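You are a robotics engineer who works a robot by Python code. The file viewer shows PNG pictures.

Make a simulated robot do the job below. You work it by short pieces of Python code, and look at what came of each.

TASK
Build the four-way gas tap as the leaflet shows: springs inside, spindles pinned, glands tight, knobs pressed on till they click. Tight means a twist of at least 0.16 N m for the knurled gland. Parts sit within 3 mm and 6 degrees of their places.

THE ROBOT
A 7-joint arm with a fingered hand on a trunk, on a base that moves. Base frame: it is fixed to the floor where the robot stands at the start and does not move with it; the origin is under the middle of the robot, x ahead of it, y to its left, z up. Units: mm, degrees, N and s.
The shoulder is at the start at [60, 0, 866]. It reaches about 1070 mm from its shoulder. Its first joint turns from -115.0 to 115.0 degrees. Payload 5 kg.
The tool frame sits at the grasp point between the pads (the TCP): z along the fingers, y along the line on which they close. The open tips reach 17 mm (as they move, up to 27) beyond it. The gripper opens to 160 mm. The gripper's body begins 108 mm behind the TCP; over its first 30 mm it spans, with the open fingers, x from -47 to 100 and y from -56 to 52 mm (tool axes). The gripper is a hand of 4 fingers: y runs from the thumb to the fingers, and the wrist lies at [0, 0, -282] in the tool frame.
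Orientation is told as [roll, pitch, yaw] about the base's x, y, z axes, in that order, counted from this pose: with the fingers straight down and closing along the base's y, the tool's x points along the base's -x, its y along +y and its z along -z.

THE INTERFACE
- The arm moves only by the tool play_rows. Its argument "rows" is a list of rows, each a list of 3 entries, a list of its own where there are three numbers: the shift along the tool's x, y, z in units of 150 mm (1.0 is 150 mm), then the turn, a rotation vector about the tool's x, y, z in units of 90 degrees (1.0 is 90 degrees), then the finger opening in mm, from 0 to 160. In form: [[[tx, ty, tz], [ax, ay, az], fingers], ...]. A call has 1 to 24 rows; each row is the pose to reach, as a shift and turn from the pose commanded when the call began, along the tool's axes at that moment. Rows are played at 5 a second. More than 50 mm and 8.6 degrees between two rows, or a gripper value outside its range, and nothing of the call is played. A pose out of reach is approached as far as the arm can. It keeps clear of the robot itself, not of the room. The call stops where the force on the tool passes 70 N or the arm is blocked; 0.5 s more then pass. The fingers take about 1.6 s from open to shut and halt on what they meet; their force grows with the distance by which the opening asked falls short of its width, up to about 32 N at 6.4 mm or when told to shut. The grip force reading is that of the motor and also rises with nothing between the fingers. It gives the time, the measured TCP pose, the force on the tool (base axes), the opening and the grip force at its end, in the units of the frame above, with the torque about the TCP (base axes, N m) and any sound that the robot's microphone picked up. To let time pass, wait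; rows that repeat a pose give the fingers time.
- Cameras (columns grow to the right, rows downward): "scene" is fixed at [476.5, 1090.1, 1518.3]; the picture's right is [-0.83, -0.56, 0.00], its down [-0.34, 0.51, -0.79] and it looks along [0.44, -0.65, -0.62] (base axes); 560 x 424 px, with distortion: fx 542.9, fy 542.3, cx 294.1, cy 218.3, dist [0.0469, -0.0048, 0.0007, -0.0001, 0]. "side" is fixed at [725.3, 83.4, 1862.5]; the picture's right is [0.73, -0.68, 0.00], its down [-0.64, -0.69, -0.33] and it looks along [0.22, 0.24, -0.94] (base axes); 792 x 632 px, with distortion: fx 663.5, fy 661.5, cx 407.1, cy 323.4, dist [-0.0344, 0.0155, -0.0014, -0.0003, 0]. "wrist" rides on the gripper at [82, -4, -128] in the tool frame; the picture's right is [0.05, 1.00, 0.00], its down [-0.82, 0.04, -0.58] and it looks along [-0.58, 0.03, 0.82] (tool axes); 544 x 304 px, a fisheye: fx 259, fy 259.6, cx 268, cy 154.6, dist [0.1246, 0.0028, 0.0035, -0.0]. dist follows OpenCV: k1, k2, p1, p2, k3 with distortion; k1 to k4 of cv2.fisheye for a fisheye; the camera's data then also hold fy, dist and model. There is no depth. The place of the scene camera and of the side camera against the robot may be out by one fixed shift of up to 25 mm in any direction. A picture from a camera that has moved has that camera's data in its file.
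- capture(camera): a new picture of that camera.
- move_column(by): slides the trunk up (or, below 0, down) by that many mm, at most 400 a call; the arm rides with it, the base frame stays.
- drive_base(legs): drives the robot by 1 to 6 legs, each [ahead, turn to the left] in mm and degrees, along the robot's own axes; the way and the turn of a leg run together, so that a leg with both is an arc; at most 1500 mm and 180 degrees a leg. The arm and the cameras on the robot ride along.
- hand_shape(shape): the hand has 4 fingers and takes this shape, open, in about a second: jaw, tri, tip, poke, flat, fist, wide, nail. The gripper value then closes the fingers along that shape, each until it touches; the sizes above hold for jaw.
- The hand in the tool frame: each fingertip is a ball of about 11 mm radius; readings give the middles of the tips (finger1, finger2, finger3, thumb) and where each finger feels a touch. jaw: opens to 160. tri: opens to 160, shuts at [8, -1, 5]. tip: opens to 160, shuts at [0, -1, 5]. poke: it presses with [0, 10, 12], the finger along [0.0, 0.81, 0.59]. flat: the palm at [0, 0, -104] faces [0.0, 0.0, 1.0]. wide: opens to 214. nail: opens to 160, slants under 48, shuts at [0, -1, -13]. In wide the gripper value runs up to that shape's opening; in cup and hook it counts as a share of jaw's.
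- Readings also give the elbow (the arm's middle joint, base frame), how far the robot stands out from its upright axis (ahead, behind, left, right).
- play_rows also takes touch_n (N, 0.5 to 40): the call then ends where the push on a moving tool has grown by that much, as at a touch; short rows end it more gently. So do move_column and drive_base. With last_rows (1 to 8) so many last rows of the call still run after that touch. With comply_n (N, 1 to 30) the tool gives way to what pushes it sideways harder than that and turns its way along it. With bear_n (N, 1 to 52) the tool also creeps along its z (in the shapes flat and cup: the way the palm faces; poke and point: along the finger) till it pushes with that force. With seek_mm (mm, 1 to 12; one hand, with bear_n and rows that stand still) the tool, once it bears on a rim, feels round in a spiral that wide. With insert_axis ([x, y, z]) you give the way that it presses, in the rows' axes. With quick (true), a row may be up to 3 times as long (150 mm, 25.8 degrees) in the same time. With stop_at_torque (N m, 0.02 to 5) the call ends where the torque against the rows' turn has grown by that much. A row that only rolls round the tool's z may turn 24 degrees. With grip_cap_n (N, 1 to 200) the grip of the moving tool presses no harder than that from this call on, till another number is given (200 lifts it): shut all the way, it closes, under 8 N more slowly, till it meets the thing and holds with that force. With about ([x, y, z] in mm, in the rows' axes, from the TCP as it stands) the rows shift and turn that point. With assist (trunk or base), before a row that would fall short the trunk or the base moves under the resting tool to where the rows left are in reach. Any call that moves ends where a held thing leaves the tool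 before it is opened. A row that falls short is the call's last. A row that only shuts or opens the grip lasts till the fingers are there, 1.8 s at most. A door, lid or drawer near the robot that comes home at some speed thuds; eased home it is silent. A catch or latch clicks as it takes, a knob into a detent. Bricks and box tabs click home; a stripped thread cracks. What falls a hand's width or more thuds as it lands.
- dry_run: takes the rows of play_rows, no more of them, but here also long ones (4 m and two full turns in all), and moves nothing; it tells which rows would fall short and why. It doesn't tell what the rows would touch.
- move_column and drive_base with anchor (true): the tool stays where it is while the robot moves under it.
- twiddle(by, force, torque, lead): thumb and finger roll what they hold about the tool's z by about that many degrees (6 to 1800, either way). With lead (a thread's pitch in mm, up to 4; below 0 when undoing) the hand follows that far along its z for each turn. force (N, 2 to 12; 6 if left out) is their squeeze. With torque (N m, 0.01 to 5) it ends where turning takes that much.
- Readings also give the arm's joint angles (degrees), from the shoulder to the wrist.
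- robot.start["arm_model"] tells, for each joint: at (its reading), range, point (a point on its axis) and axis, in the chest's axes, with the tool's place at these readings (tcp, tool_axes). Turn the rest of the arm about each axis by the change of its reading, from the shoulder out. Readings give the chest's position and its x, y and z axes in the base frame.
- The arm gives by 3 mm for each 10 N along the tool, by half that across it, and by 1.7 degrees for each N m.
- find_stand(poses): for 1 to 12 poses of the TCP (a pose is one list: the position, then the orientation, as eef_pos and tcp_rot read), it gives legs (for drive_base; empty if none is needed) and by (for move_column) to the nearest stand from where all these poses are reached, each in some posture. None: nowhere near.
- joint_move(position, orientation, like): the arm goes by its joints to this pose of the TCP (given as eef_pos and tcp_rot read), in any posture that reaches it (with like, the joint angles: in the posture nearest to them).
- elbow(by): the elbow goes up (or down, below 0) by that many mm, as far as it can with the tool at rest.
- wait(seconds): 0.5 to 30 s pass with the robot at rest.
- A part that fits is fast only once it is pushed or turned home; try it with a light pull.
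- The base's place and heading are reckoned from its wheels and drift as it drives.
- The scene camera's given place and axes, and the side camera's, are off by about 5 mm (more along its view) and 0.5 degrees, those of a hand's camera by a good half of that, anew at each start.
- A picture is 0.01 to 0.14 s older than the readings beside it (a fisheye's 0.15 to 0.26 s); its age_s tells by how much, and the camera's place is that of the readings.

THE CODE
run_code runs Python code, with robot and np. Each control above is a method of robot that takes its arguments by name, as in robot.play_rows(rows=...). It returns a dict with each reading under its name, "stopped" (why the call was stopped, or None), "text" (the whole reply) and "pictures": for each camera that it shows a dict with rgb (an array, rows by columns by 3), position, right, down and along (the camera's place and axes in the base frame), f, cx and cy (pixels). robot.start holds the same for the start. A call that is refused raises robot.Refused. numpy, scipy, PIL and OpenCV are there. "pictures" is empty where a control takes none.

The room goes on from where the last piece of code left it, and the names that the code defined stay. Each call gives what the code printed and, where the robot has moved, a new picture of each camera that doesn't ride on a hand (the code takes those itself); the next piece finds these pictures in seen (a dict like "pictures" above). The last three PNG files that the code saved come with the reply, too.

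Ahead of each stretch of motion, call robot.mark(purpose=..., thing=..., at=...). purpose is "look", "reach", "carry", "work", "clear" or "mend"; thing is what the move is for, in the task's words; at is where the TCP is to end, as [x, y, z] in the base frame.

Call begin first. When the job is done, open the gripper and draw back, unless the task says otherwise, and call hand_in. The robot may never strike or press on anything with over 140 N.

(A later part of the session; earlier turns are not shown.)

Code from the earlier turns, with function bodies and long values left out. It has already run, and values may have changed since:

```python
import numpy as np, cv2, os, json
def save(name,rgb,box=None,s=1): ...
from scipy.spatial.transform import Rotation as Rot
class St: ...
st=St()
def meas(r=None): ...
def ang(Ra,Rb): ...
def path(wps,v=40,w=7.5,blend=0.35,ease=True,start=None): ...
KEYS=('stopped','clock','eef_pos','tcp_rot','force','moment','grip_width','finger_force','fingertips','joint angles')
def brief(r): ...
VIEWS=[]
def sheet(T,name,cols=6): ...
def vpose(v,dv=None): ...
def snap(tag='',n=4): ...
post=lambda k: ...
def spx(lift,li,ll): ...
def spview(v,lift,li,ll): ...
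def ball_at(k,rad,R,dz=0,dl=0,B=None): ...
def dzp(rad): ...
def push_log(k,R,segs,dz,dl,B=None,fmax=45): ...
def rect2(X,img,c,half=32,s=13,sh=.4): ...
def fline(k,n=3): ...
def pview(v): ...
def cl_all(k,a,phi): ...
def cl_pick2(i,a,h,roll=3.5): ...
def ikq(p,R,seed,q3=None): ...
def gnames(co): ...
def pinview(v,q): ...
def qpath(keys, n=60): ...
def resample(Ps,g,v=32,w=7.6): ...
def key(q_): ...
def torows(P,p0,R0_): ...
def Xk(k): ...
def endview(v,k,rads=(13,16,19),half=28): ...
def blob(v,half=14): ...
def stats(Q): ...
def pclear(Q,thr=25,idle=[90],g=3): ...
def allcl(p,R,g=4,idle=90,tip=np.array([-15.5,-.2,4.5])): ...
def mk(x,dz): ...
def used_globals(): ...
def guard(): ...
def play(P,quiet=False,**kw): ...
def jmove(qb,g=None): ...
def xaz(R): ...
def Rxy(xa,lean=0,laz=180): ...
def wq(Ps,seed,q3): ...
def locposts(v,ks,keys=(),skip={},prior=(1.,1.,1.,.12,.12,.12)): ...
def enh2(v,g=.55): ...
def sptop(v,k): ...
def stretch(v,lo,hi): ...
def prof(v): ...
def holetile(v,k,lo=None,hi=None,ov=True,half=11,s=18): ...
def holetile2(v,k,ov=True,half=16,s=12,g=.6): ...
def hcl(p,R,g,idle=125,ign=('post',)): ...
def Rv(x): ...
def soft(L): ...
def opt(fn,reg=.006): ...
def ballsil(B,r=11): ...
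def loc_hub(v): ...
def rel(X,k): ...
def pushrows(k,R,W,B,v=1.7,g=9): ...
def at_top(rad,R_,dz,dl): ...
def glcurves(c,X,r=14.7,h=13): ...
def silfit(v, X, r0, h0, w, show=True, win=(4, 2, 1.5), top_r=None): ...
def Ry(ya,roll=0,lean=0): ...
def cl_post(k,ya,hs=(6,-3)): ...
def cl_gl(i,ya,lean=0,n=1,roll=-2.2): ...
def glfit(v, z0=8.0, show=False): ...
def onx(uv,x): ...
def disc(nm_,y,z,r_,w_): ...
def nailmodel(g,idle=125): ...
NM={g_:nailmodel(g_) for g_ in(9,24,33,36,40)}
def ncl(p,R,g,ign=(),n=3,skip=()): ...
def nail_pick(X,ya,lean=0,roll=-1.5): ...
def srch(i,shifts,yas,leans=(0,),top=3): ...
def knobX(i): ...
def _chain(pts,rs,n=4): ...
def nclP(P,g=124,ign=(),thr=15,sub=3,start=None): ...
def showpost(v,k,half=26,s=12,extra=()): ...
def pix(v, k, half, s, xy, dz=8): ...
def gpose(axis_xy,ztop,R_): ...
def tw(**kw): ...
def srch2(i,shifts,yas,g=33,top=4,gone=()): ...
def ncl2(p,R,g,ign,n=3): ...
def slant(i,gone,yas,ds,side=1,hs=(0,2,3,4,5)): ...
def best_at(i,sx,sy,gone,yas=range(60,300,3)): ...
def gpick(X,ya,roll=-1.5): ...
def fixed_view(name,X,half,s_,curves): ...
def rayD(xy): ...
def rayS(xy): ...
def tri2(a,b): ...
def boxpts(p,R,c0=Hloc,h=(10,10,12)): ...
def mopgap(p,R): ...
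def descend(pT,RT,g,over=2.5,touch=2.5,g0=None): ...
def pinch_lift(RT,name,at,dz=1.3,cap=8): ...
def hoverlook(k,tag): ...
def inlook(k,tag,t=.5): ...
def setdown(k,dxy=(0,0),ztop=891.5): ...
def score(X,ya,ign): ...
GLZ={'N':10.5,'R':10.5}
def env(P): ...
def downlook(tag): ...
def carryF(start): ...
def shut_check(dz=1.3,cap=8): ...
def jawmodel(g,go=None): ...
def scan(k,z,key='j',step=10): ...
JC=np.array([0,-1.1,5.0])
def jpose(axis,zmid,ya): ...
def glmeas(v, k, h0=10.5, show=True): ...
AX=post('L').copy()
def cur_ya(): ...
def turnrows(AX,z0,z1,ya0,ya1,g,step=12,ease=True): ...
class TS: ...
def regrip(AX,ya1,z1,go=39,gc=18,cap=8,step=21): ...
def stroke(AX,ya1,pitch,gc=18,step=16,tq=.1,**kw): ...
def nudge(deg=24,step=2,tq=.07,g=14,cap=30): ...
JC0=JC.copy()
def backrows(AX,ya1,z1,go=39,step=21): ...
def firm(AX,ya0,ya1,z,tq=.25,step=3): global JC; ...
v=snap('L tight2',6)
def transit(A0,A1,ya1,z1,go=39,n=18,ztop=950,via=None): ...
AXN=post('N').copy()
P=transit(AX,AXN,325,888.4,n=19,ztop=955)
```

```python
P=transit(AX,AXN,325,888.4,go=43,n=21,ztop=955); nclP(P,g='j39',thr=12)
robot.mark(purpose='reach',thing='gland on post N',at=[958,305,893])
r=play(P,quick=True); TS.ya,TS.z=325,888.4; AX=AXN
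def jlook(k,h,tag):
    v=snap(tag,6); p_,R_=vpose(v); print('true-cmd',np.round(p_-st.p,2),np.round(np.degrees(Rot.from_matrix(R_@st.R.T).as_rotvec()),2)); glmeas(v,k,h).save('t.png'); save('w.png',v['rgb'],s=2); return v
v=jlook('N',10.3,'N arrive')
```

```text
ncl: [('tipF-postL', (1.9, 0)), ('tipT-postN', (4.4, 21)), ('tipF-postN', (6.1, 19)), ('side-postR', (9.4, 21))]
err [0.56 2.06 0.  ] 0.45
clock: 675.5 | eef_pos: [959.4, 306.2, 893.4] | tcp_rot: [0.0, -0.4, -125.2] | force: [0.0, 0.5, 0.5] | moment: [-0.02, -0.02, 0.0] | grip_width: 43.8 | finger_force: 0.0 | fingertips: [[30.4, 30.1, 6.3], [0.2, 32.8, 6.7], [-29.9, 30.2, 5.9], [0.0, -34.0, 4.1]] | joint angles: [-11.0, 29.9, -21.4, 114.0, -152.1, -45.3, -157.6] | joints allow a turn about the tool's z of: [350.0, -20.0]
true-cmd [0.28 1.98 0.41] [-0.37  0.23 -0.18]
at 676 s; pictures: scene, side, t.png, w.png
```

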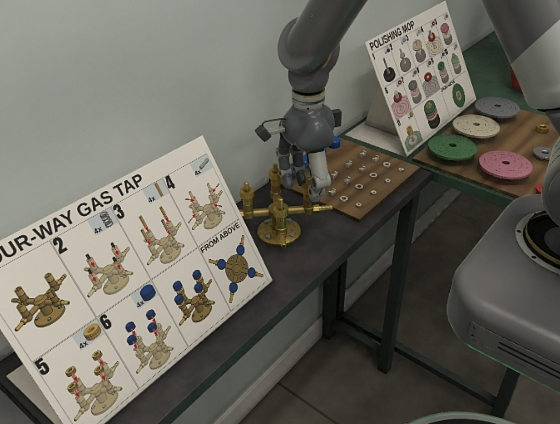

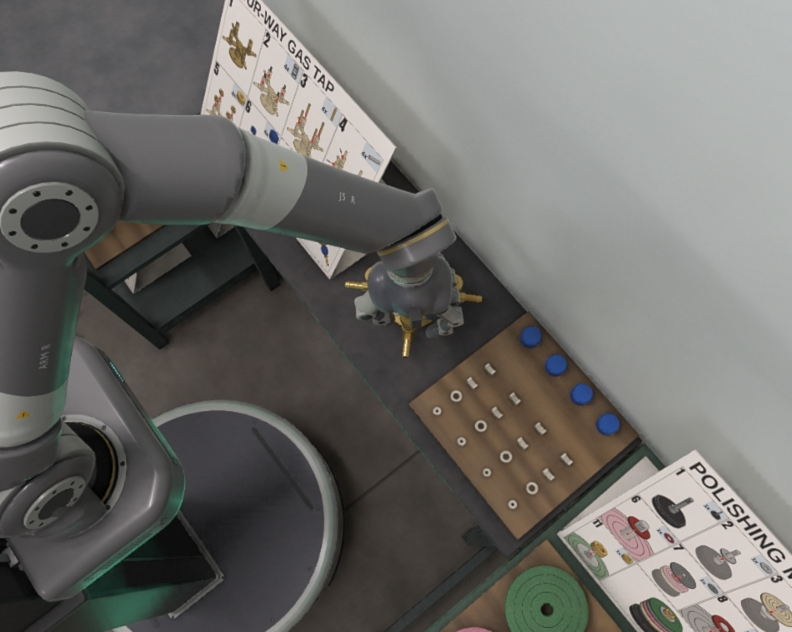

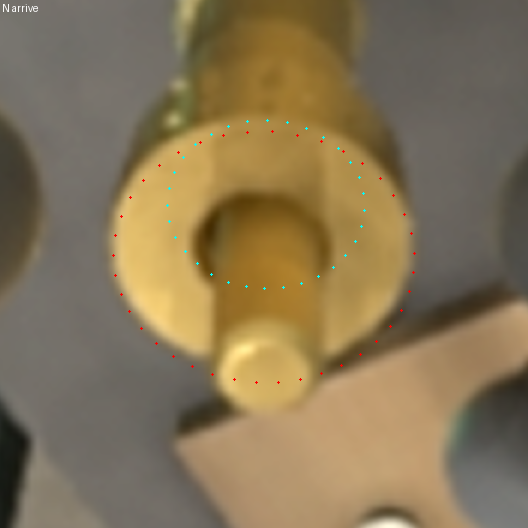

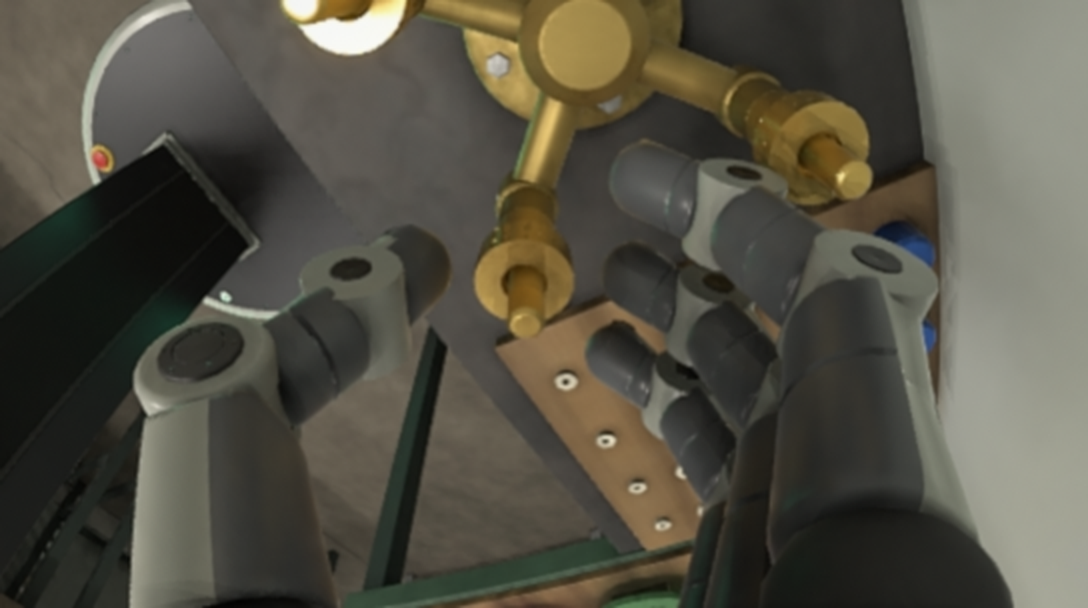

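```python
robot.mark(purpose='work',thing='gland on post N',at=[958,305,888])
JC0=np.array([0,-.3,5.]); JC=JC0.copy()
def shut(AX,gc=18,cap=8,n=2):
    pj,RJ=jpose(AX,TS.z,TS.ya); return play([(pj,RJ,st.g)]+[(pj,RJ,gc)]*n,grip_cap_n=cap)
def regrip(AX,ya1,z1,go=39,gc=18,cap=8):
    P=backrows(AX,ya1,z1,go,step=22); P+=[(P[-1][0],P[-1][1],gc)]*2; assert len(P)<=24
    r=play(P,grip_cap_n=cap); TS.ya,TS.z=ya1,z1; return r
def short(r): print('  ',r['clock'],'err',np.round(meas(r)[0]-st.p,1),'F',r['force'],'M',r['moment'],'grip',r['finger_force'],r['grip_width'],'touch',r.get('touch'),r['stopped'] or '',r.get('sound',''),[l for l in r['text'].split('\n') if 'sound' in l or 'heard' in l or 'allow' in l])
_brief=brief; brief=short
st.p=st.p+[-.3,.5,.3]
r=shut(AX)
T=[]
for i in range(2):
    if i: r=regrip(AX,328,TS.z)
    r=stroke(AX,-20,1.5,step=19)
    v=snap(f'N t{1+i}',6); T.append(glmeas(v,'N',10.3-1.44*(i+1)))
    if r['stopped']: break
sheet(T,'t.png',2); print(TS.ya,TS.z)
```

```text
err [ 0.11  1.5  -0.6 ] 0.59
   677.0 err [ 0.1  1.5 -0.6] F [-2.7, 1.5, 0.7] M [0.0, -0.01, -0.02] grip 8.4 25.6 touch [None, [0.3, 15.9, 6.4], None, [0.4, -12.6, 4.1]]   ["joints allow a turn about the tool's z of: [350.0, -20.0]"]
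err [-0.22  0.63  1.94] 0.55
   681.5 err [-0.2  0.6  1.9] F [-4.0, -0.2, -0.2] M [0.0, 0.01, 0.07] grip 8.4 23.5 touch [None, [-0.3, 14.6, 6.2], None, [0.0, -14.3, 4.5]]   ["joints allow a turn about the tool's z of: [10.0, -360.0]"]
err [-0.79  2.19 -0.26] 0.36
   687.9 err [-0.8  2.2 -0.3] F [-3.2, 1.2, 0.3] M [-0.01, -0.05, 0.01] grip 7.8 22.6 touch [None, [0.0, 15.6, 6.7], None, [0.3, -12.2, 4.2]]   ["joints allow a turn about the tool's z of: [360.0, -20.0]"]
err [-1.02  1.53  1.09] 0.62
   692.2 err [-1.   1.5  1.1] F [-4.2, 1.2, 0.1] M [-0.01, -0.01, 0.06] grip 7.9 21.1 touch [None, [0.3, 16.4, 6.0], None, [1.2, -12.9, 4.2]]   ["joints allow a turn about the tool's z of: [10.0, -360.0]"]
-20 885.5124999999999
at 692 s; pictures: scene, side, t.png
```

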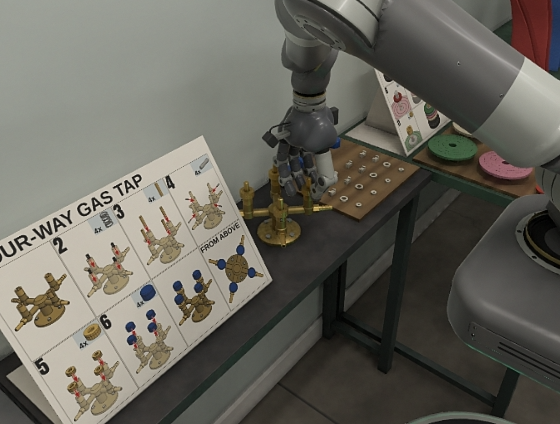

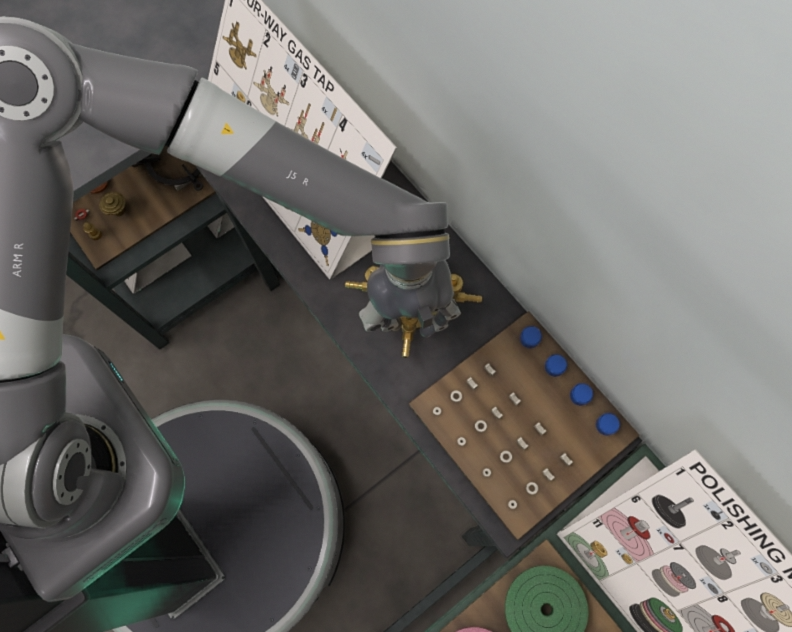

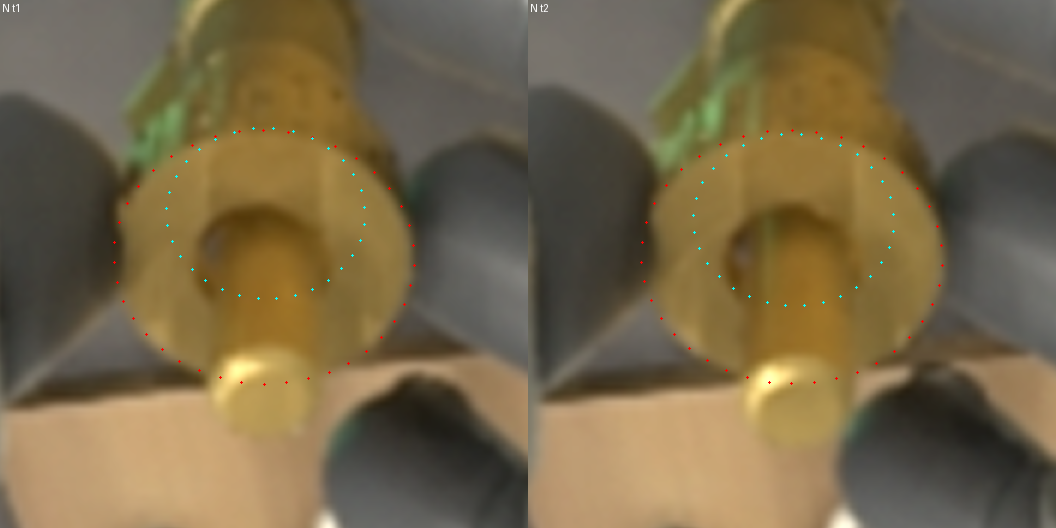

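```python
T=[]
for i in range(2):
    r=regrip(AX,328,TS.z,cap=12,gc=16)
    r=stroke(AX,-20,1.5,step=18,gc=16,tq=.14)
    v=snap(f'N t{3+i}',6); T.append(glmeas(v,'N',10.3-1.44*(i+3)))
    if r['stopped']: break
sheet(T,'t.png',2); print(TS.ya,TS.z)
```

```text
err [ 0.81  2.59 -0.61] 0.35
   699.0 err [ 0.8  2.6 -0.6] F [-1.9, 1.6, 0.0] M [-0.04, -0.02, 0.02] grip 11.9 21.6 touch [None, [0.1, 15.4, 6.7], None, [-0.3, -13.1, 3.9]]   ["joints allow a turn about the tool's z of: [360.0, -20.0]"]
err [0.48 2.03 0.34] 0.78
   703.6 err [0.5 2.  0.3] F [-5.1, 0.9, -1.1] M [-0.02, 0.0, 0.01] grip 12.0 20.1 touch [None, [-0.6, 15.4, 7.1], None, [0.4, -12.8, 4.2]]   ["joints allow a turn about the tool's z of: [10.0, -360.0]"]
err [-0.59  2.19 -0.16] 0.51
   710.5 err [-0.6  2.2 -0.2] F [-3.5, 1.4, 0.5] M [-0.03, -0.01, 0.01] grip 12.2 21.9 touch [None, [0.0, 16.4, 7.4], None, [-0.7, -13.4, 4.1]]   ["joints allow a turn about the tool's z of: [360.0, -20.0]"]
err [-1.02  1.83  0.29] 0.62
   715.1 err [-1.   1.8  0.3] F [-4.8, 1.5, 0.0] M [0.04, -0.01, 0.03] grip 12.8 21.1 touch [None, [-0.2, 15.9, 6.7], None, [-0.2, -13.6, 4.2]]   ["joints allow a turn about the tool's z of: [10.0, -360.0]"]
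-20 882.6124999999998
at 715 s; pictures: scene, side, t.png
```

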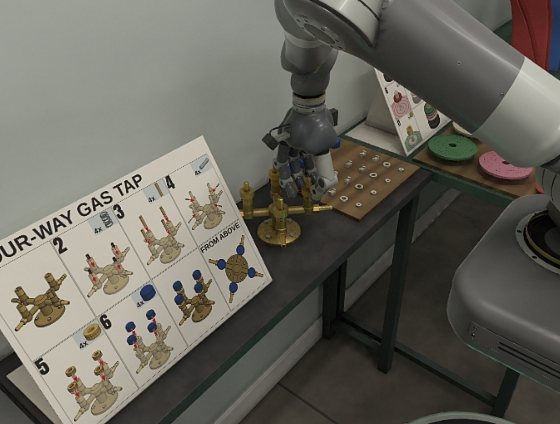

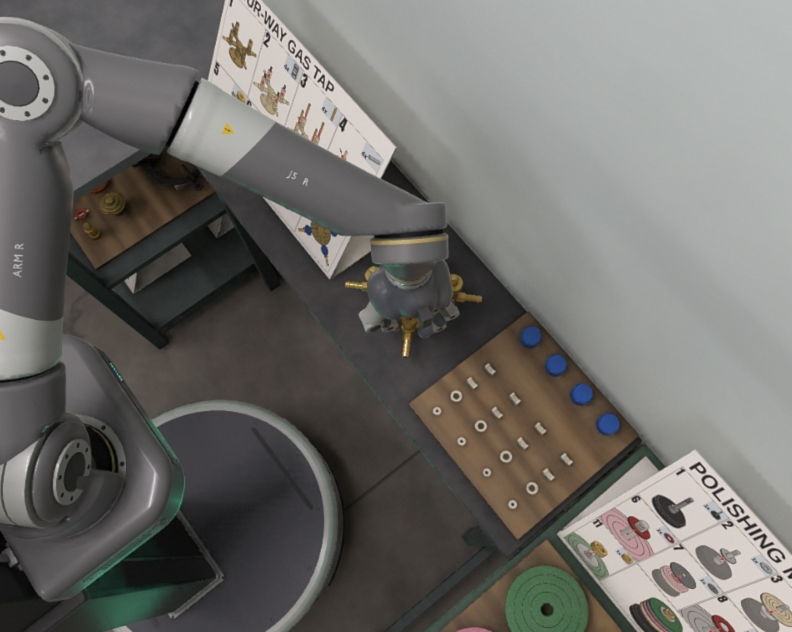

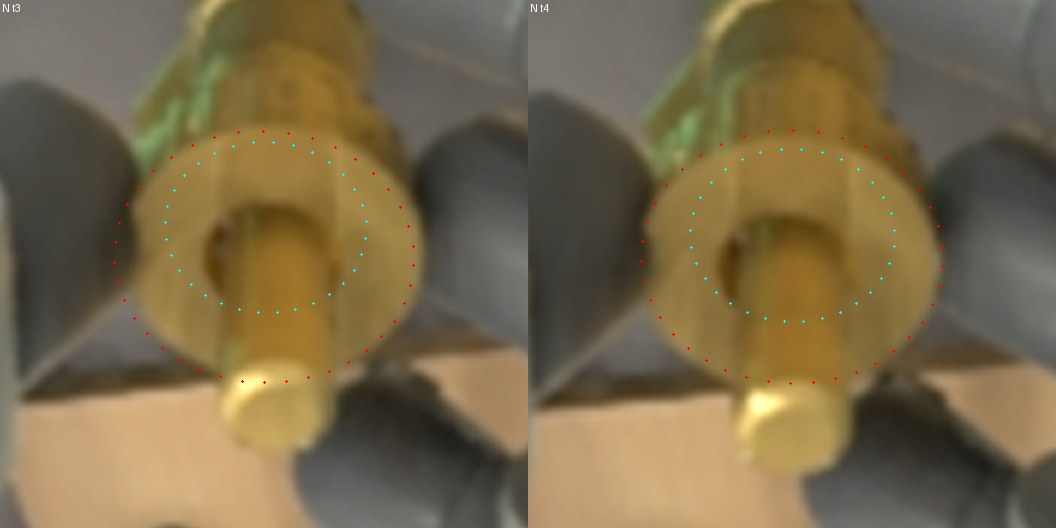

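```python
def firmgrip(AX,ya0,z,back=True):
    global JC
    JC=JC0.copy(); P=backrows(AX,ya0,z) if back else []
    JC=np.array([0,2.2,5.]); pj,RJ=jpose(AX,z,ya0)
    if back: P+=[(P[-1][0],RJ,0),(P[-1][0]*.5+pj*.5,RJ,0)]
    P+=[(pj,RJ,0)]*2
    r=play(P,grip_cap_n=200); TS.ya,TS.z=ya0,z
    for i in range(3):
        if r['finger_force']>27: break
        r=play([(pj,RJ,0)]*2)
    return r
def firmturn(AX,ya1,step=7,tq=.21):
    global JC
    JC=np.array([0,2.2,5.])
    try: r=stroke(AX,ya1,1.5,gc=0,step=step,tq=tq)
    finally: JC=JC0.copy()
    return r
r=firmgrip(AX,200,882.5)
r=firmturn(AX,45)
v=jlook('N',4.3,'N tight')
```

```text
err [-0.81  1.08  0.7 ] 0.17
   721.6 err [-0.8  1.1  0.7] F [-1.4, -0.1, 0.0] M [0.0, 0.0, 0.01] grip 22.8 15.4 touch [None, [0.3, 16.5, 6.1], None, None]   ["joints allow a turn about the tool's z of: [230.0, -140.0]"]
err [3.29 3.68 0.3 ] 0.25
   722.6 err [3.3 3.7 0.3] F [6.9, 2.4, 0.3] M [-0.04, 0.16, 0.03] grip 32.2 13.0 touch [None, [-0.3, 21.1, 6.5], None, [0.5, -8.2, 1.4]]   ["joints allow a turn about the tool's z of: [230.0, -140.0]"]
[resync] [13.12  0.09  1.55]
   726.7 err [0. 0. 0.] F [6.1, -3.1, 0.4] M [0.05, 0.14, 0.1] grip 31.9 7.7 touch [[24.0, 3.2, 0.0], [1.7, 20.1, 7.5], None, [3.7, -6.3, 2.5]] stopped in row 14: the torque grew by the amount asked; the commanded pose is now the measured one  ["joints allow a turn about the tool's z of: [150.0, -230.0]"]
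stopped at ya 118.29650932909442
true-cmd [0.63 0.21 0.95] [-0.04  0.05 -0.04]
at 727 s; pictures: scene, side, t.png, w.png
```

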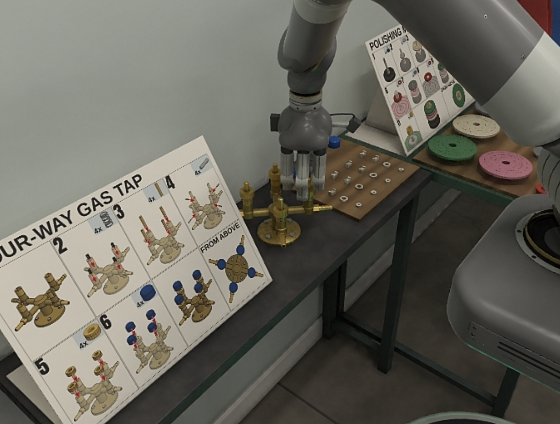

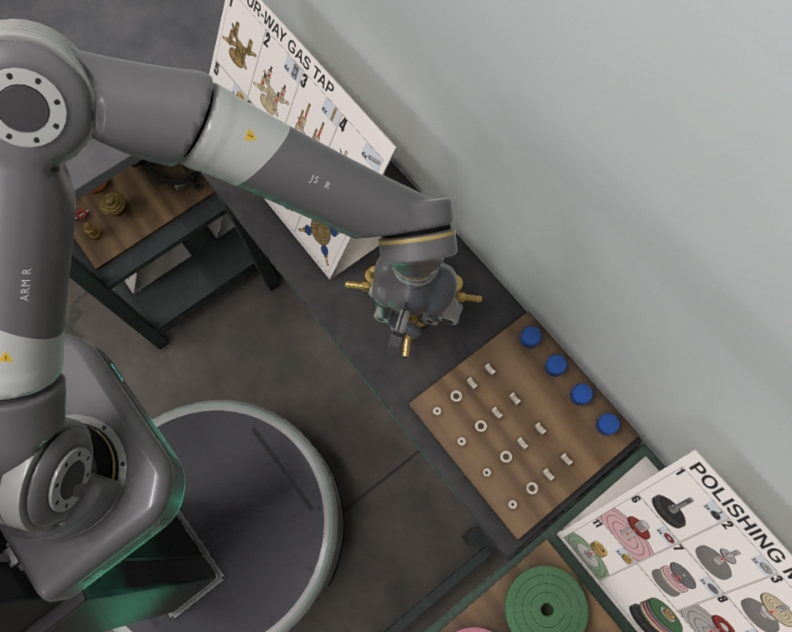

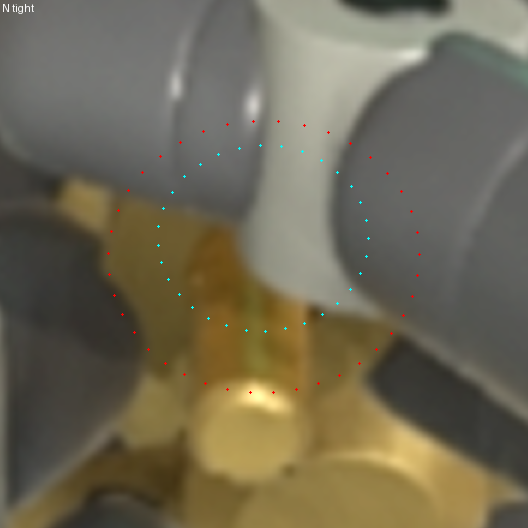

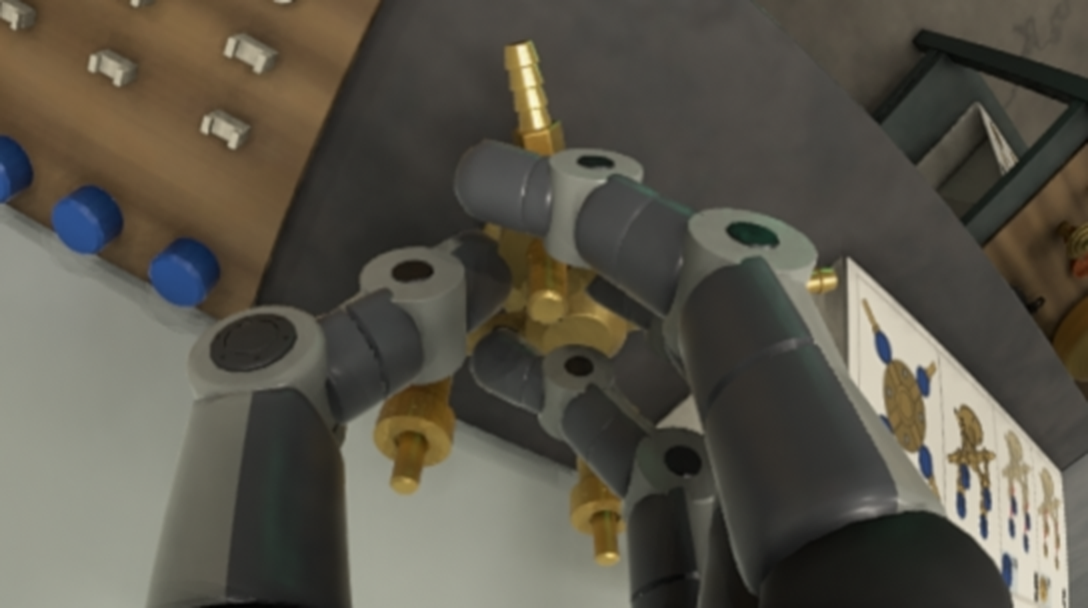

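```python
def axtorque(AX,r=None):
    r=r or st.r; p_,R_=meas(r); d=(AX-p_)/1000; F=np.array(r.get('mean force') or r['force']); 
    return round(r['moment'][2]-(d[0]*F[1]-d[1]*F[0]),3),np.round(R_.T@(AX-p_),1)[:2]
print(axtorque(AX)); print(st.r['text'])
```

```text
(np.float64(0.073), array([9.5, 6.8]))
clock: 726.7
eef_pos: [969.5, 303.3, 888.4]
tcp_rot: [-0.4, -0.5, 28.3]
force: [6.1, -3.1, 0.4]
moment: [0.05, 0.14, 0.1]
grip_width: 7.7
finger_force: 31.9
shape: jaw
fingertips: [[29.9, -8.4, -0.4], [-0.1, 27.1, 6.8], [-30.2, -6.3, 0.4], [-0.4, -13.3, 1.7]]
touch: [[24.0, 3.2, 0.0], [1.7, 20.1, 7.5], -, [3.7, -6.3, 2.5]]
joint angles: [-36.8, 44.0, -55.5, 112.8, -115.8, -57.8, 27.2]
elbow: [737.3, 526.8, 1405.5]
joints allow a turn about the tool's z of: [150.0, -230.0]
trunk travel left (down, up): [-749.0, 241.0]
robot x, y, heading: [421.8, 404.2, -4.2]
stands out: [617.0, 302.0, 345.0, 345.0]
chest position: [421.2, 407.6, 1140.7]
chest axes: [[0.9971, -0.0757, -0.0007], [0.0757, 0.9971, 0.0002], [0.0007, -0.0002, 1.0]]
stopped in row 14: the torque grew by the amount asked; the commanded pose is now the measured one
at 727 s; pictures: none, as the robot has not moved
```

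```python
def tighten(AX,ya0,ya1,z,step=4,tq=.21,cap=25,gc=13,back=True):
    global JC
    JC=JC0.copy(); P=backrows(AX,ya0,z) if back else []
    pj,RJ=jpose(AX,z,ya0); P+=[(pj,RJ,gc)]*2
    r=play(P,grip_cap_n=cap); TS.ya,TS.z=ya0,z
    for i in range(3):
        if r['finger_force']>cap-5: break
        r=play([(pj,RJ,gc)]*2)
    print('before',axtorque(AX)); 
    if ya1 is None: return r
    r=stroke(AX,ya1,1.5,gc=gc,step=step,tq=tq); print('after',axtorque(AX)); return r
st.p=st.p+[.3,.3,.3]
# come off the gland while re-centring
pj,RJ=jpose(AX,882.4,TS.ya); r=play([(st.p.copy(),st.R.copy(),41),((st.p+pj)/2,RJ,41),(pj,RJ,41)],grip_cap_n=200)
r=tighten(AX,170,None,882.4)
v=jlook('N',4.3,'N regrip')
```

```text
err [-2.3   1.67 -0.8 ] 0.5
   730.0 err [-2.3  1.7 -0.8] F [0.2, 0.5, -0.2] M [-0.03, 0.01, 0.01] grip 0.0 40.8 touch None   ["joints allow a turn about the tool's z of: [150.0, -230.0]"]
err [ 0.76 -0.22 -1.3 ] 0.37
   732.8 err [ 0.8 -0.2 -1.3] F [9.1, -1.6, -0.1] M [0.01, 0.05, 0.03] grip 24.7 25.3 touch [None, [0.0, 14.3, 4.0], None, [1.0, -13.2, 3.5]]   ["joints allow a turn about the tool's z of: [200.0, -170.0]"]
before (np.float64(0.031), array([-0.1,  0.5]))
true-cmd [ 1.1   0.5  -0.49] [-0.25  0.15 -0.23]
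at 733 s; pictures: scene, side, t.png, w.png
```

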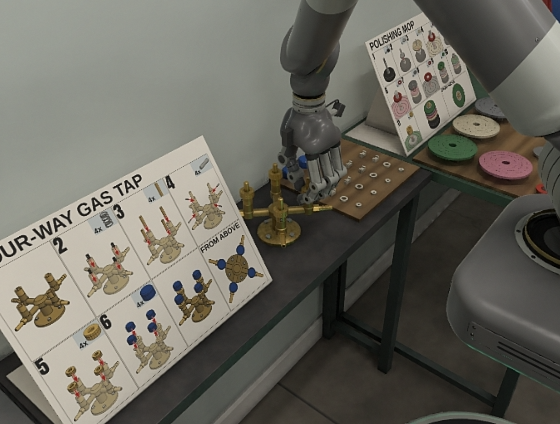

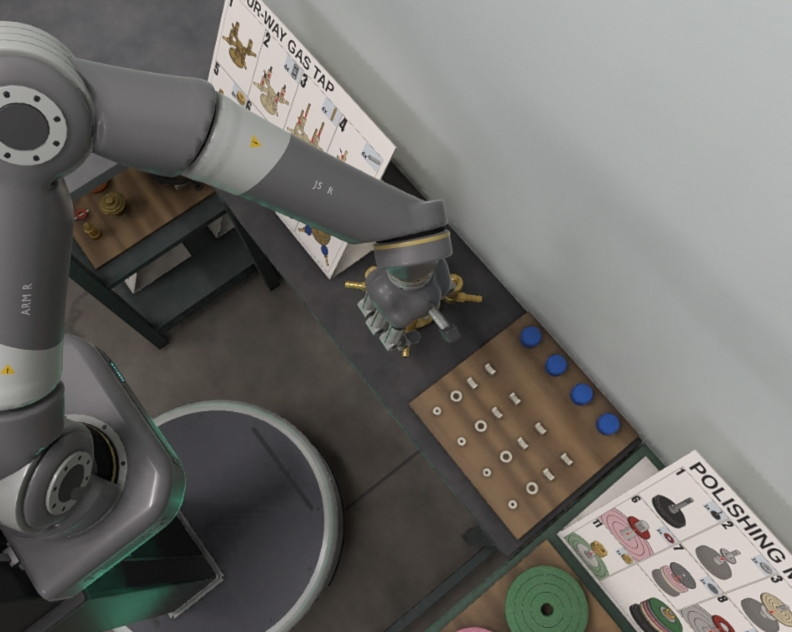

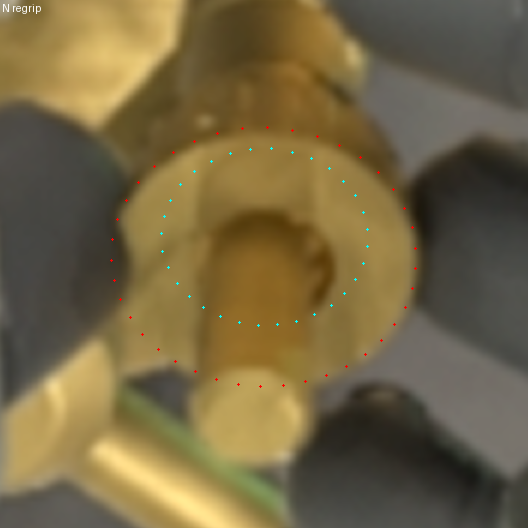

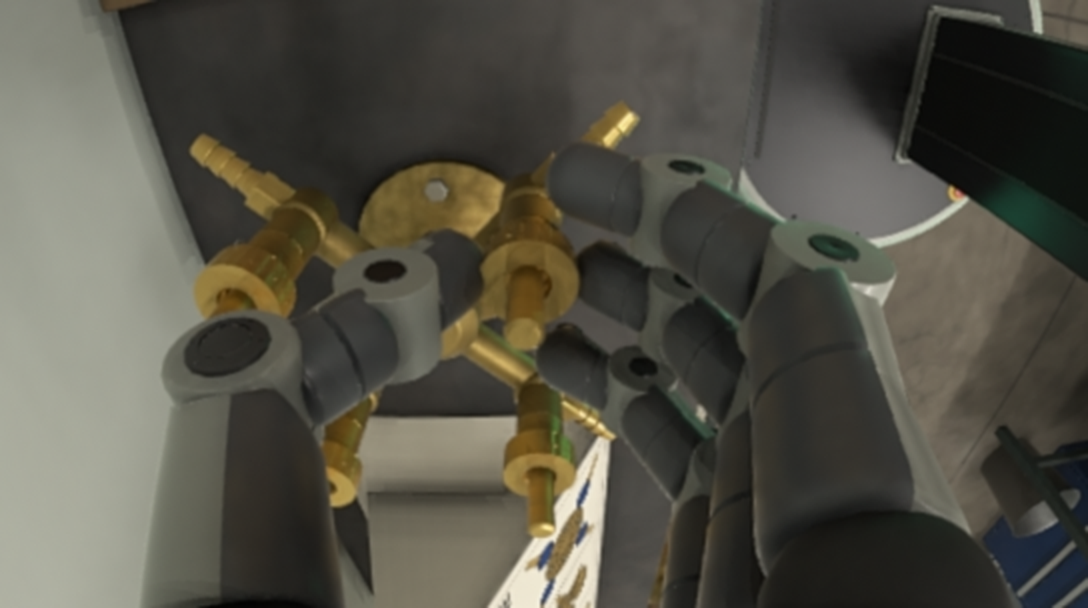

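```python
r=stroke(AX,90,1.5,gc=13,step=3.6,tq=.20); print('after',axtorque(AX)); _brief(r)
```

```text
[resync] [-5.14 -2.07  1.03]
   740.6 err [0. 0. 0.] F [-5.2, -5.7, 0.1] M [0.04, 0.06, 0.14] grip 24.3 18.1 touch [None, [-0.9, 15.6, 6.5], None, [-0.2, -12.3, 3.1]]   ["joints allow a turn about the tool's z of: [120.0, -250.0]"]
after (np.float64(0.16), array([-5.2,  1.8]))
clock: 740.6 | eef_pos: [952.8, 303.0, 888.1] | tcp_rot: [-0.2, 0.2, 0.2] | force: [-5.2, -5.7, 0.1] | moment: [0.04, 0.06, 0.14] | grip_width: 18.1 | finger_force: 24.3 | fingertips: [[29.4, 8.0, 1.8], [0.4, 24.6, 7.4], [-30.1, 7.5, 2.6], [-0.3, -20.7, 3.1]] | touch: [-, [-0.9, 15.6, 6.5], -, [-0.2, -12.3, 3.1]] | joint angles: [-39.5, 45.6, -59.2, 114.9, -112.5, -59.9, 53.2] | joints allow a turn about the tool's z of: [120.0, -250.0]
at 741 s; pictures: scene, side
```

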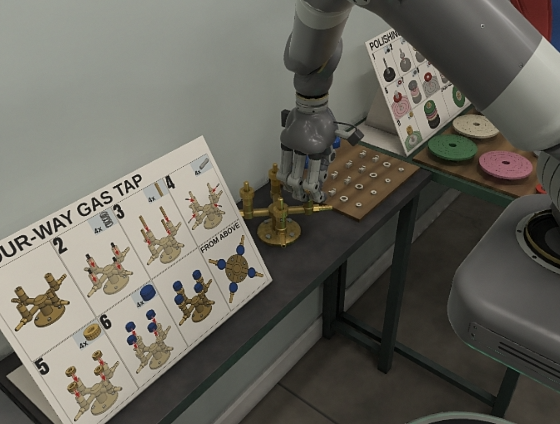

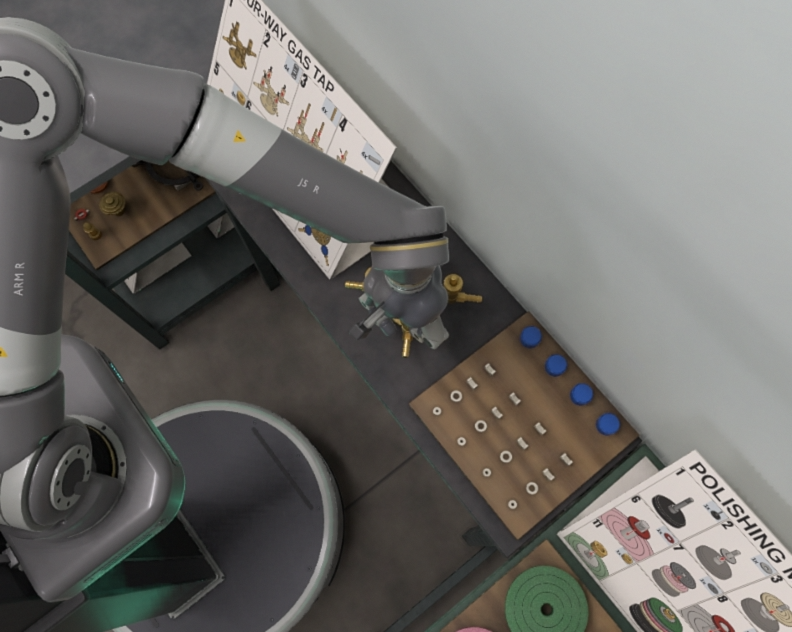

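```python
print(KEYS)
for v_ in VIEWS:
    r_=v_.get('r') or {}
    if (r_.get('finger_force') or 0)>9: print(v_['tag'],r_.get('finger_force'),r_.get('grip_width'),r_.get('fingertips'),r_.get('force'))
```

```text
('stopped', 'clock', 'eef_pos', 'tcp_rot', 'force', 'moment', 'grip_width', 'finger_force', 'fingertips', 'joint angles')
pass tap 17.1 21.6 [[29.6, 122.2, -13.3], [-0.1, 9.5, 2.0], [-30.2, 121.3, -13.0], [-0.4, -22.4, 1.8]] [-0.4, 0.3, -1.2]
sp4 grip 15.9 8.3 [[30.1, 99.3, 1.7], [0.0, 12.4, 5.1], [-30.1, 98.2, 3.2], [-0.3, -14.4, 2.9]] [0.5, 0.8, 0.9]
sp4 over N 15.9 7.7 [[30.2, 98.2, 4.1], [0.3, 11.1, 5.3], [-30.1, 94.0, 5.3], [-0.3, -14.4, 2.9]] [-0.7, -0.3, 0.1]
sp4 in N 15.5 7.6 [[30.2, 98.2, 4.1], [0.3, 11.1, 5.3], [-30.1, 94.0, 5.3], [-0.3, -14.4, 2.9]] [1.6, -2.2, 0.8]
N regripped 13.8 7.7 [[29.9, 102.3, 1.7], [0.2, 11.0, 5.6], [-30.3, 104.2, 1.4], [-0.1, -15.3, 3.0]] [0.7, 0.2, -0.9]
sp4 over F 13.8 7.6 [[30.2, 94.9, 5.4], [0.2, 11.0, 5.6], [-30.1, 104.2, -0.4], [-0.1, -15.3, 3.0]] [-0.2, 0.9, -0.5]
sp4 in F 13.6 7.8 [[30.2, 94.9, 5.4], [0.2, 11.0, 5.6], [-30.1, 104.2, -0.4], [-0.1, -15.3, 3.0]] [-0.1, -0.1, -0.6]
sp3 grip 11.5 8.4 [[30.3, 104.7, -0.4], [0.2, 11.8, 4.5], [-30.5, 103.1, 1.3], [0.4, -14.2, 2.8]] [0.2, 0.5, 0.7]
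hovN3 14.3 6.9 [[30.3, 94.8, 4.2], [0.2, 11.8, 4.5], [-30.5, 95.3, 4.7], [0.4, -14.2, 2.8]] [-0.2, -0.3, 0.2]
inN3 14.9 6.9 [[30.3, 94.8, 4.2], [0.2, 11.8, 4.5], [-30.5, 95.3, 4.7], [0.4, -14.2, 2.8]] [0.7, -0.9, -1.1]
gripN3 13.7 7.5 [[29.5, 94.5, 3.8], [0.2, 11.8, 4.8], [-29.8, 104.7, 1.3], [0.9, -15.2, 2.6]] [0.1, 0.5, 0.2]
hovR 14.0 7.5 [[29.5, 94.5, 3.8], [0.2, 11.8, 4.8], [-29.9, 105.6, 1.2], [0.9, -15.2, 2.6]] [-0.6, -1.3, -0.6]
inR 13.6 7.5 [[29.5, 94.5, 3.8], [0.2, 11.8, 4.8], [-29.9, 105.6, 1.2], [0.9, -15.2, 2.6]] [-0.3, -0.9, 0.4]
gripS2b 28.1 11.9 [[29.3, 102.7, 2.8], [0.0, 10.2, 2.9], [-30.2, 94.0, 4.7], [-0.3, -14.8, 1.4]] [0.3, 0.8, 0.8]
hovN2 16.9 10.9 [[29.3, 102.7, 2.8], [-0.8, 9.8, 4.5], [-29.7, 94.2, 3.7], [-0.3, -15.2, 2.9]] [-0.2, -0.3, -0.1]
relN2 17.2 10.8 [[29.3, 102.7, 2.8], [-0.8, 9.8, 4.5], [-29.7, 94.2, 3.7], [-0.3, -15.2, 2.9]] [0.4, -0.1, 0.4]
gripS1 13.6 10.3 [[30.9, 107.5, -2.2], [0.1, 11.6, 4.9], [-30.0, 107.4, -1.7], [0.1, -16.1, 3.2]] [0.7, -0.5, -0.5]
liftS1 13.7 10.1 [[30.1, 97.0, 3.5], [0.1, 11.6, 4.9], [-30.5, 95.4, 4.5], [0.1, -16.1, 3.2]] [-0.5, -0.3, -1.0]
hovL 13.7 9.2 [[31.1, 94.8, 3.1], [0.1, 11.6, 4.9], [-30.5, 95.4, 4.5], [-0.1, -15.5, 2.8]] [0.9, 0.3, 0.0]
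inRpin2 11.9 0.5 [[29.4, 94.1, 4.5], [-0.1, 10.0, 5.9], [-30.2, 94.7, 3.6], [-0.2, -11.5, 4.1]] [6.6, -6.3, -0.7]
inRpin2b 11.9 0.5 [[29.4, 94.1, 4.5], [-0.1, 10.0, 5.9], [-30.2, 94.7, 3.6], [-0.2, -11.5, 4.1]] [6.6, -6.3, -0.7]
lost 11.9 0.2 [[29.8, 94.1, 3.3], [-0.1, 5.5, 4.8], [-30.4, 95.2, 4.9], [-0.1, -9.5, 2.5]] [0.4, -0.2, 0.1]
lost2 11.9 0.2 [[29.8, 94.1, 3.3], [-0.1, 5.5, 4.8], [-30.4, 95.2, 4.9], [-0.1, -9.5, 2.5]] [0.4, -0.2, 0.1]
lost3 11.7 0.2 [[29.8, 94.1, 3.3], [-0.1, 5.5, 4.8], [-30.4, 95.2, 4.9], [-0.1, -9.5, 2.5]] [0.3, -0.3, -0.1]
A9 12.8 0.3 [[29.5, 97.1, 4.0], [0.1, 7.5, -12.7], [-29.9, 94.8, 3.8], [-0.2, -10.9, -14.3]] [-13.2, -8.3, 0.7]
A10 11.6 0.3 [[29.6, 94.2, 4.7], [0.1, 7.5, -12.7], [-30.4, 94.5, 5.2], [0.0, -12.6, -14.3]] [-0.6, -0.9, 1.0]
A19 15.0 0.1 [[29.3, 115.1, -6.8], [-0.3, 6.2, -11.6], [-30.3, 114.4, -6.3], [0.2, -11.1, -15.3]] [0.0, -0.9, -0.7]
A20 14.9 0.1 [[30.5, 94.8, 4.8], [-0.3, 5.7, -13.4], [-30.0, 105.6, 0.3], [0.2, -11.1, -15.3]] [-17.2, -18.0, 0.9]
A21 15.2 0.1 [[30.5, 94.8, 4.8], [-0.3, 5.7, -13.4], [-30.0, 105.6, 0.3], [0.2, -11.1, -15.3]] [-35.0, -32.0, 2.5]
A22 14.9 0.1 [[30.5, 94.8, 4.8], [0.7, 5.8, -12.2], [-30.0, 105.6, 0.3], [0.2, -11.1, -15.3]] [0.7, -0.8, 0.7]
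A23 14.5 0.1 [[30.5, 94.8, 4.8], [0.7, 5.8, -12.2], [-30.0, 105.6, 0.3], [0.2, -11.1, -15.3]] [-7.7, -6.1, -1.1]
A24 15.0 0.1 [[30.5, 94.8, 4.8], [0.7, 5.8, -12.2], [-30.0, 105.6, 0.3], [0.2, -11.1, -15.3]] [-21.2, -17.8, -1.1]
A25 14.8 0.1 [[30.5, 94.8, 4.8], [0.7, 5.8, -12.2], [-30.0, 105.6, 0.3], [0.2, -11.1, -15.3]] [0.8, 0.3, 0.4]
inL3 13.9 0.0 [[30.2, -0.6, 2.1], [0.1, 9.3, 6.4], [-30.5, 93.0, 3.8], [-0.3, -10.6, 2.6]] [-9.1, 9.3, 0.1]
behindL 14.1 0.0 [[29.7, -1.4, 1.7], [0.5, 9.3, 7.0], [-30.1, 106.3, 0.4], [0.5, -9.1, 2.6]] [0.2, 0.3, -0.2]
inF7 14.0 0.1 [[29.3, 1.1, 2.5], [-0.3, 9.6, 6.0], [-29.9, 93.7, 4.2], [-0.5, -10.7, 3.6]] [8.8, 8.0, -0.8]
behindF 13.6 0.1 [[29.7, -1.8, 1.5], [0.3, 11.1, 6.8], [-30.0, 106.7, -1.8], [-0.6, -7.5, 3.0]] [0.6, 0.6, -0.3]
pushF 13.6 0.1 [[30.3, -2.5, 2.2], [-1.0, 13.2, 7.9], [-29.7, 95.7, 3.9], [-0.1, -3.6, 1.6]] [10.1, 6.1, -0.1]
pushF 13.6 0.1 [[30.3, -2.5, 2.2], [-1.0, 13.2, 7.9], [-29.7, 95.7, 3.9], [-0.1, -3.6, 1.6]] [10.1, 6.1, -0.1]
inR5 14.4 0.2 [[29.8, 94.2, 3.8], [-0.1, 8.6, 5.4], [-30.2, 95.1, 3.4], [-0.3, -11.9, 4.3]] [10.5, -9.3, -2.5]
L tight 26.2 20.1 [[29.7, 10.0, 2.0], [0.4, 25.7, 6.6], [-29.3, 9.7, 2.0], [0.4, -20.0, 2.9]] [-2.7, -2.7, -0.2]
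L tight2 32.2 11.8 [[30.1, -8.4, -0.7], [0.2, 26.1, 6.0], [-29.6, -7.0, -1.3], [0.3, -20.3, 3.4]] [-6.4, -5.8, 0.2]
N t3 12.0 20.1 [[29.9, 15.4, 4.5], [0.1, 22.5, 7.1], [-29.7, 15.2, 5.1], [-0.1, -22.1, 3.2]] [-5.1, 0.9, -1.1]
N t4 12.8 21.1 [[29.9, 14.8, 4.1], [-0.2, 24.0, 7.2], [-30.4, 13.8, 3.7], [0.4, -22.1, 3.9]] [-4.8, 1.5, 0.0]
N tight 31.9 7.7 [[29.9, -8.4, -0.4], [-0.1, 27.1, 6.8], [-30.2, -6.3, 0.4], [-0.4, -13.3, 1.7]] [6.1, -3.1, 0.4]
N regrip 24.7 25.3 [[29.9, 12.5, 3.4], [0.1, 23.1, 4.5], [-30.9, 12.5, 3.2], [-0.5, -22.8, 2.8]] [9.1, -1.6, -0.1]
at 741 s; pictures: none, as the robot has not moved
```

```python
def steps(AX,gc,n=3,d=5,goal=.2,jy=-1.4):
    global JC
    JC=np.array([0,jy,5.]); out=[]
    try:
        for i in range(n):
            P=[(*jpose(AX,TS.z,TS.ya-d*t),gc) for t in(.5,1,1,1)]; r=play(P,quiet=True); TS.ya-=d
            t=axtorque(AX); out.append(t[0]); print('ya',round(TS.ya,1),'twist',t,'F',r['force'],r['finger_force'],r.get('touch'),[l for l in r['text'].split('\n') if 'sound' in l or 'heard' in l])
            if t[0]>=goal: break
    finally: JC=JC0.copy()
    return out
JC0=np.array([0,-1.1,5.]); JC=JC0.copy()
TS.ya=90.2
pj,RJ=jpose(AX,882.4,TS.ya); r=play([(st.p.copy(),st.R.copy(),39),(pj,RJ,39)],grip_cap_n=200)
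r=tighten(AX,112,None,882.4,cap=28,gc=12)
o=steps(AX,12,n=3)
```

```text
err [ 2.06  2.53 -2.  ] 0.36
   743.5 err [ 2.1  2.5 -2. ] F [-0.2, 1.1, -0.3] M [0.01, -0.02, -0.03] grip 0.1 39.4 touch None   ["joints allow a turn about the tool's z of: [120.0, -250.0]"]
[resync] [ 4.97 -0.89 -2.8 ]
   746.0 err [0. 0. 0.] F [4.5, -10.5, -1.1] M [0.1, 0.03, -0.01] grip 28.1 22.7 touch [None, [2.8, 16.8, 6.1], None, [1.2, -12.4, 2.8]]   ["joints allow a turn about the tool's z of: [140.0, -230.0]"]
before (np.float64(-0.052), array([4.3, 1.5]))
ya 107 twist (np.float64(0.075), array([ 2.1, -1.3])) F [13.8, -12.7, -5.1] 27.8 [None, [0.5, 14.8, 6.1], None, [1.2, -13.9, 4.3]] []
ya 102 twist (np.float64(0.172), array([1.7, 1.7])) F [11.2, -13.8, -2.0] 27.3 [None, [1.1, 14.7, 5.9], None, [0.9, -13.3, 3.5]] []
ya 97 twist (np.float64(0.143), array([0.3, 1.1])) F [8.3, -13.6, -1.1] 28.2 [None, [-0.2, 15.8, 7.0], None, [0.0, -11.8, 3.7]] []
at 749 s; pictures: scene, side
```

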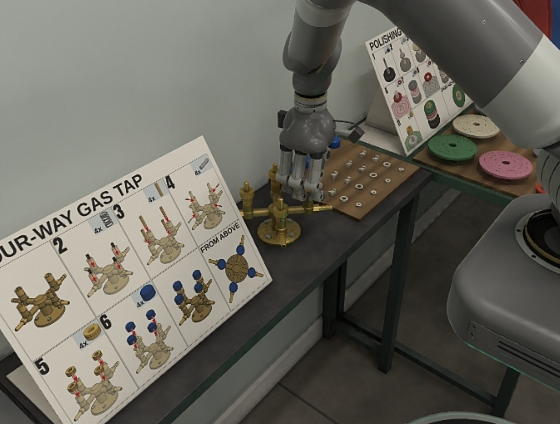

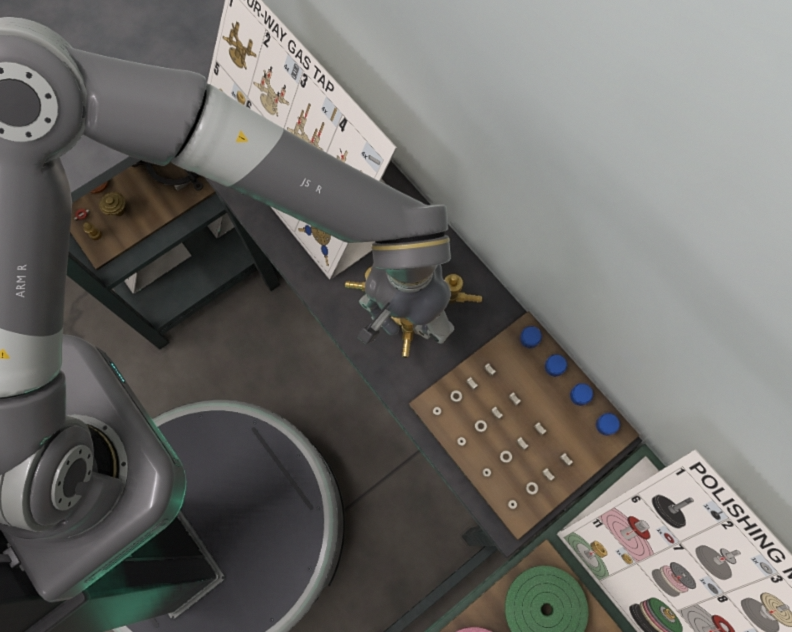

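```python
def _play0(P,quiet=False,**kw):
    for i in range(0,len(P),24):
        Q=P[i:i+24]; r=robot.play_rows(rows=torows(Q,st.p,st.R),**kw); st.r=r; st.g=Q[-1][2]
        pm,Rm=meas(r)
        if r['stopped'] or kw.get('bear_n') or kw.get('comply_n') or np.linalg.norm(pm-Q[-1][0])>11 or ang(Rm,Q[-1][1])>3:
            st.p,st.R=pm,Rm
            if not quiet: print('[resync]',pm-Q[-1][0]); brief(r)
            return r
        st.p,st.R=Q[-1][0].copy(),Q[-1][1].copy()
    if not quiet: brief(r)
    return r
GLZ['N']=4.5
st.p=st.p+[0,2.0,.5]
AXR=post('R').copy(); JC0=np.array([0,-.7,5.]); JC=JC0.copy()
P=transit(AX,AXR,222,888.3,go=43,n=14,ztop=955); print(len(P),max(ang(a[1],b[1]) for a,b in zip(P,P[1:]))); nclP(P,g='j39',thr=12)
robot.mark(purpose='reach',thing='gland on post R',at=[1045,297,893])
r=play(P,quick=True,grip_cap_n=200); TS.ya,TS.z=222,888.3; AX=AXR
v=jlook('R',10.3,'R arrive')
```

```text
15 10.08064516129036
ncl: [('tipT-postN', (2.0, 0)), ('tipF-postR', (4.4, 14)), ('tipF-postN', (4.7, 1))]
   754.4 err [-2.5  1.6  1.9] F [0.3, 0.6, 1.4] M [-0.02, -0.02, 0.01] grip 0.2 42.3 touch None   ["joints allow a turn about the tool's z of: [240.0, -130.0]"]
true-cmd [-3.28  2.51  1.96] [0.3  0.12 0.39]
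at 754 s; pictures: scene, side, t.png, w.png
```

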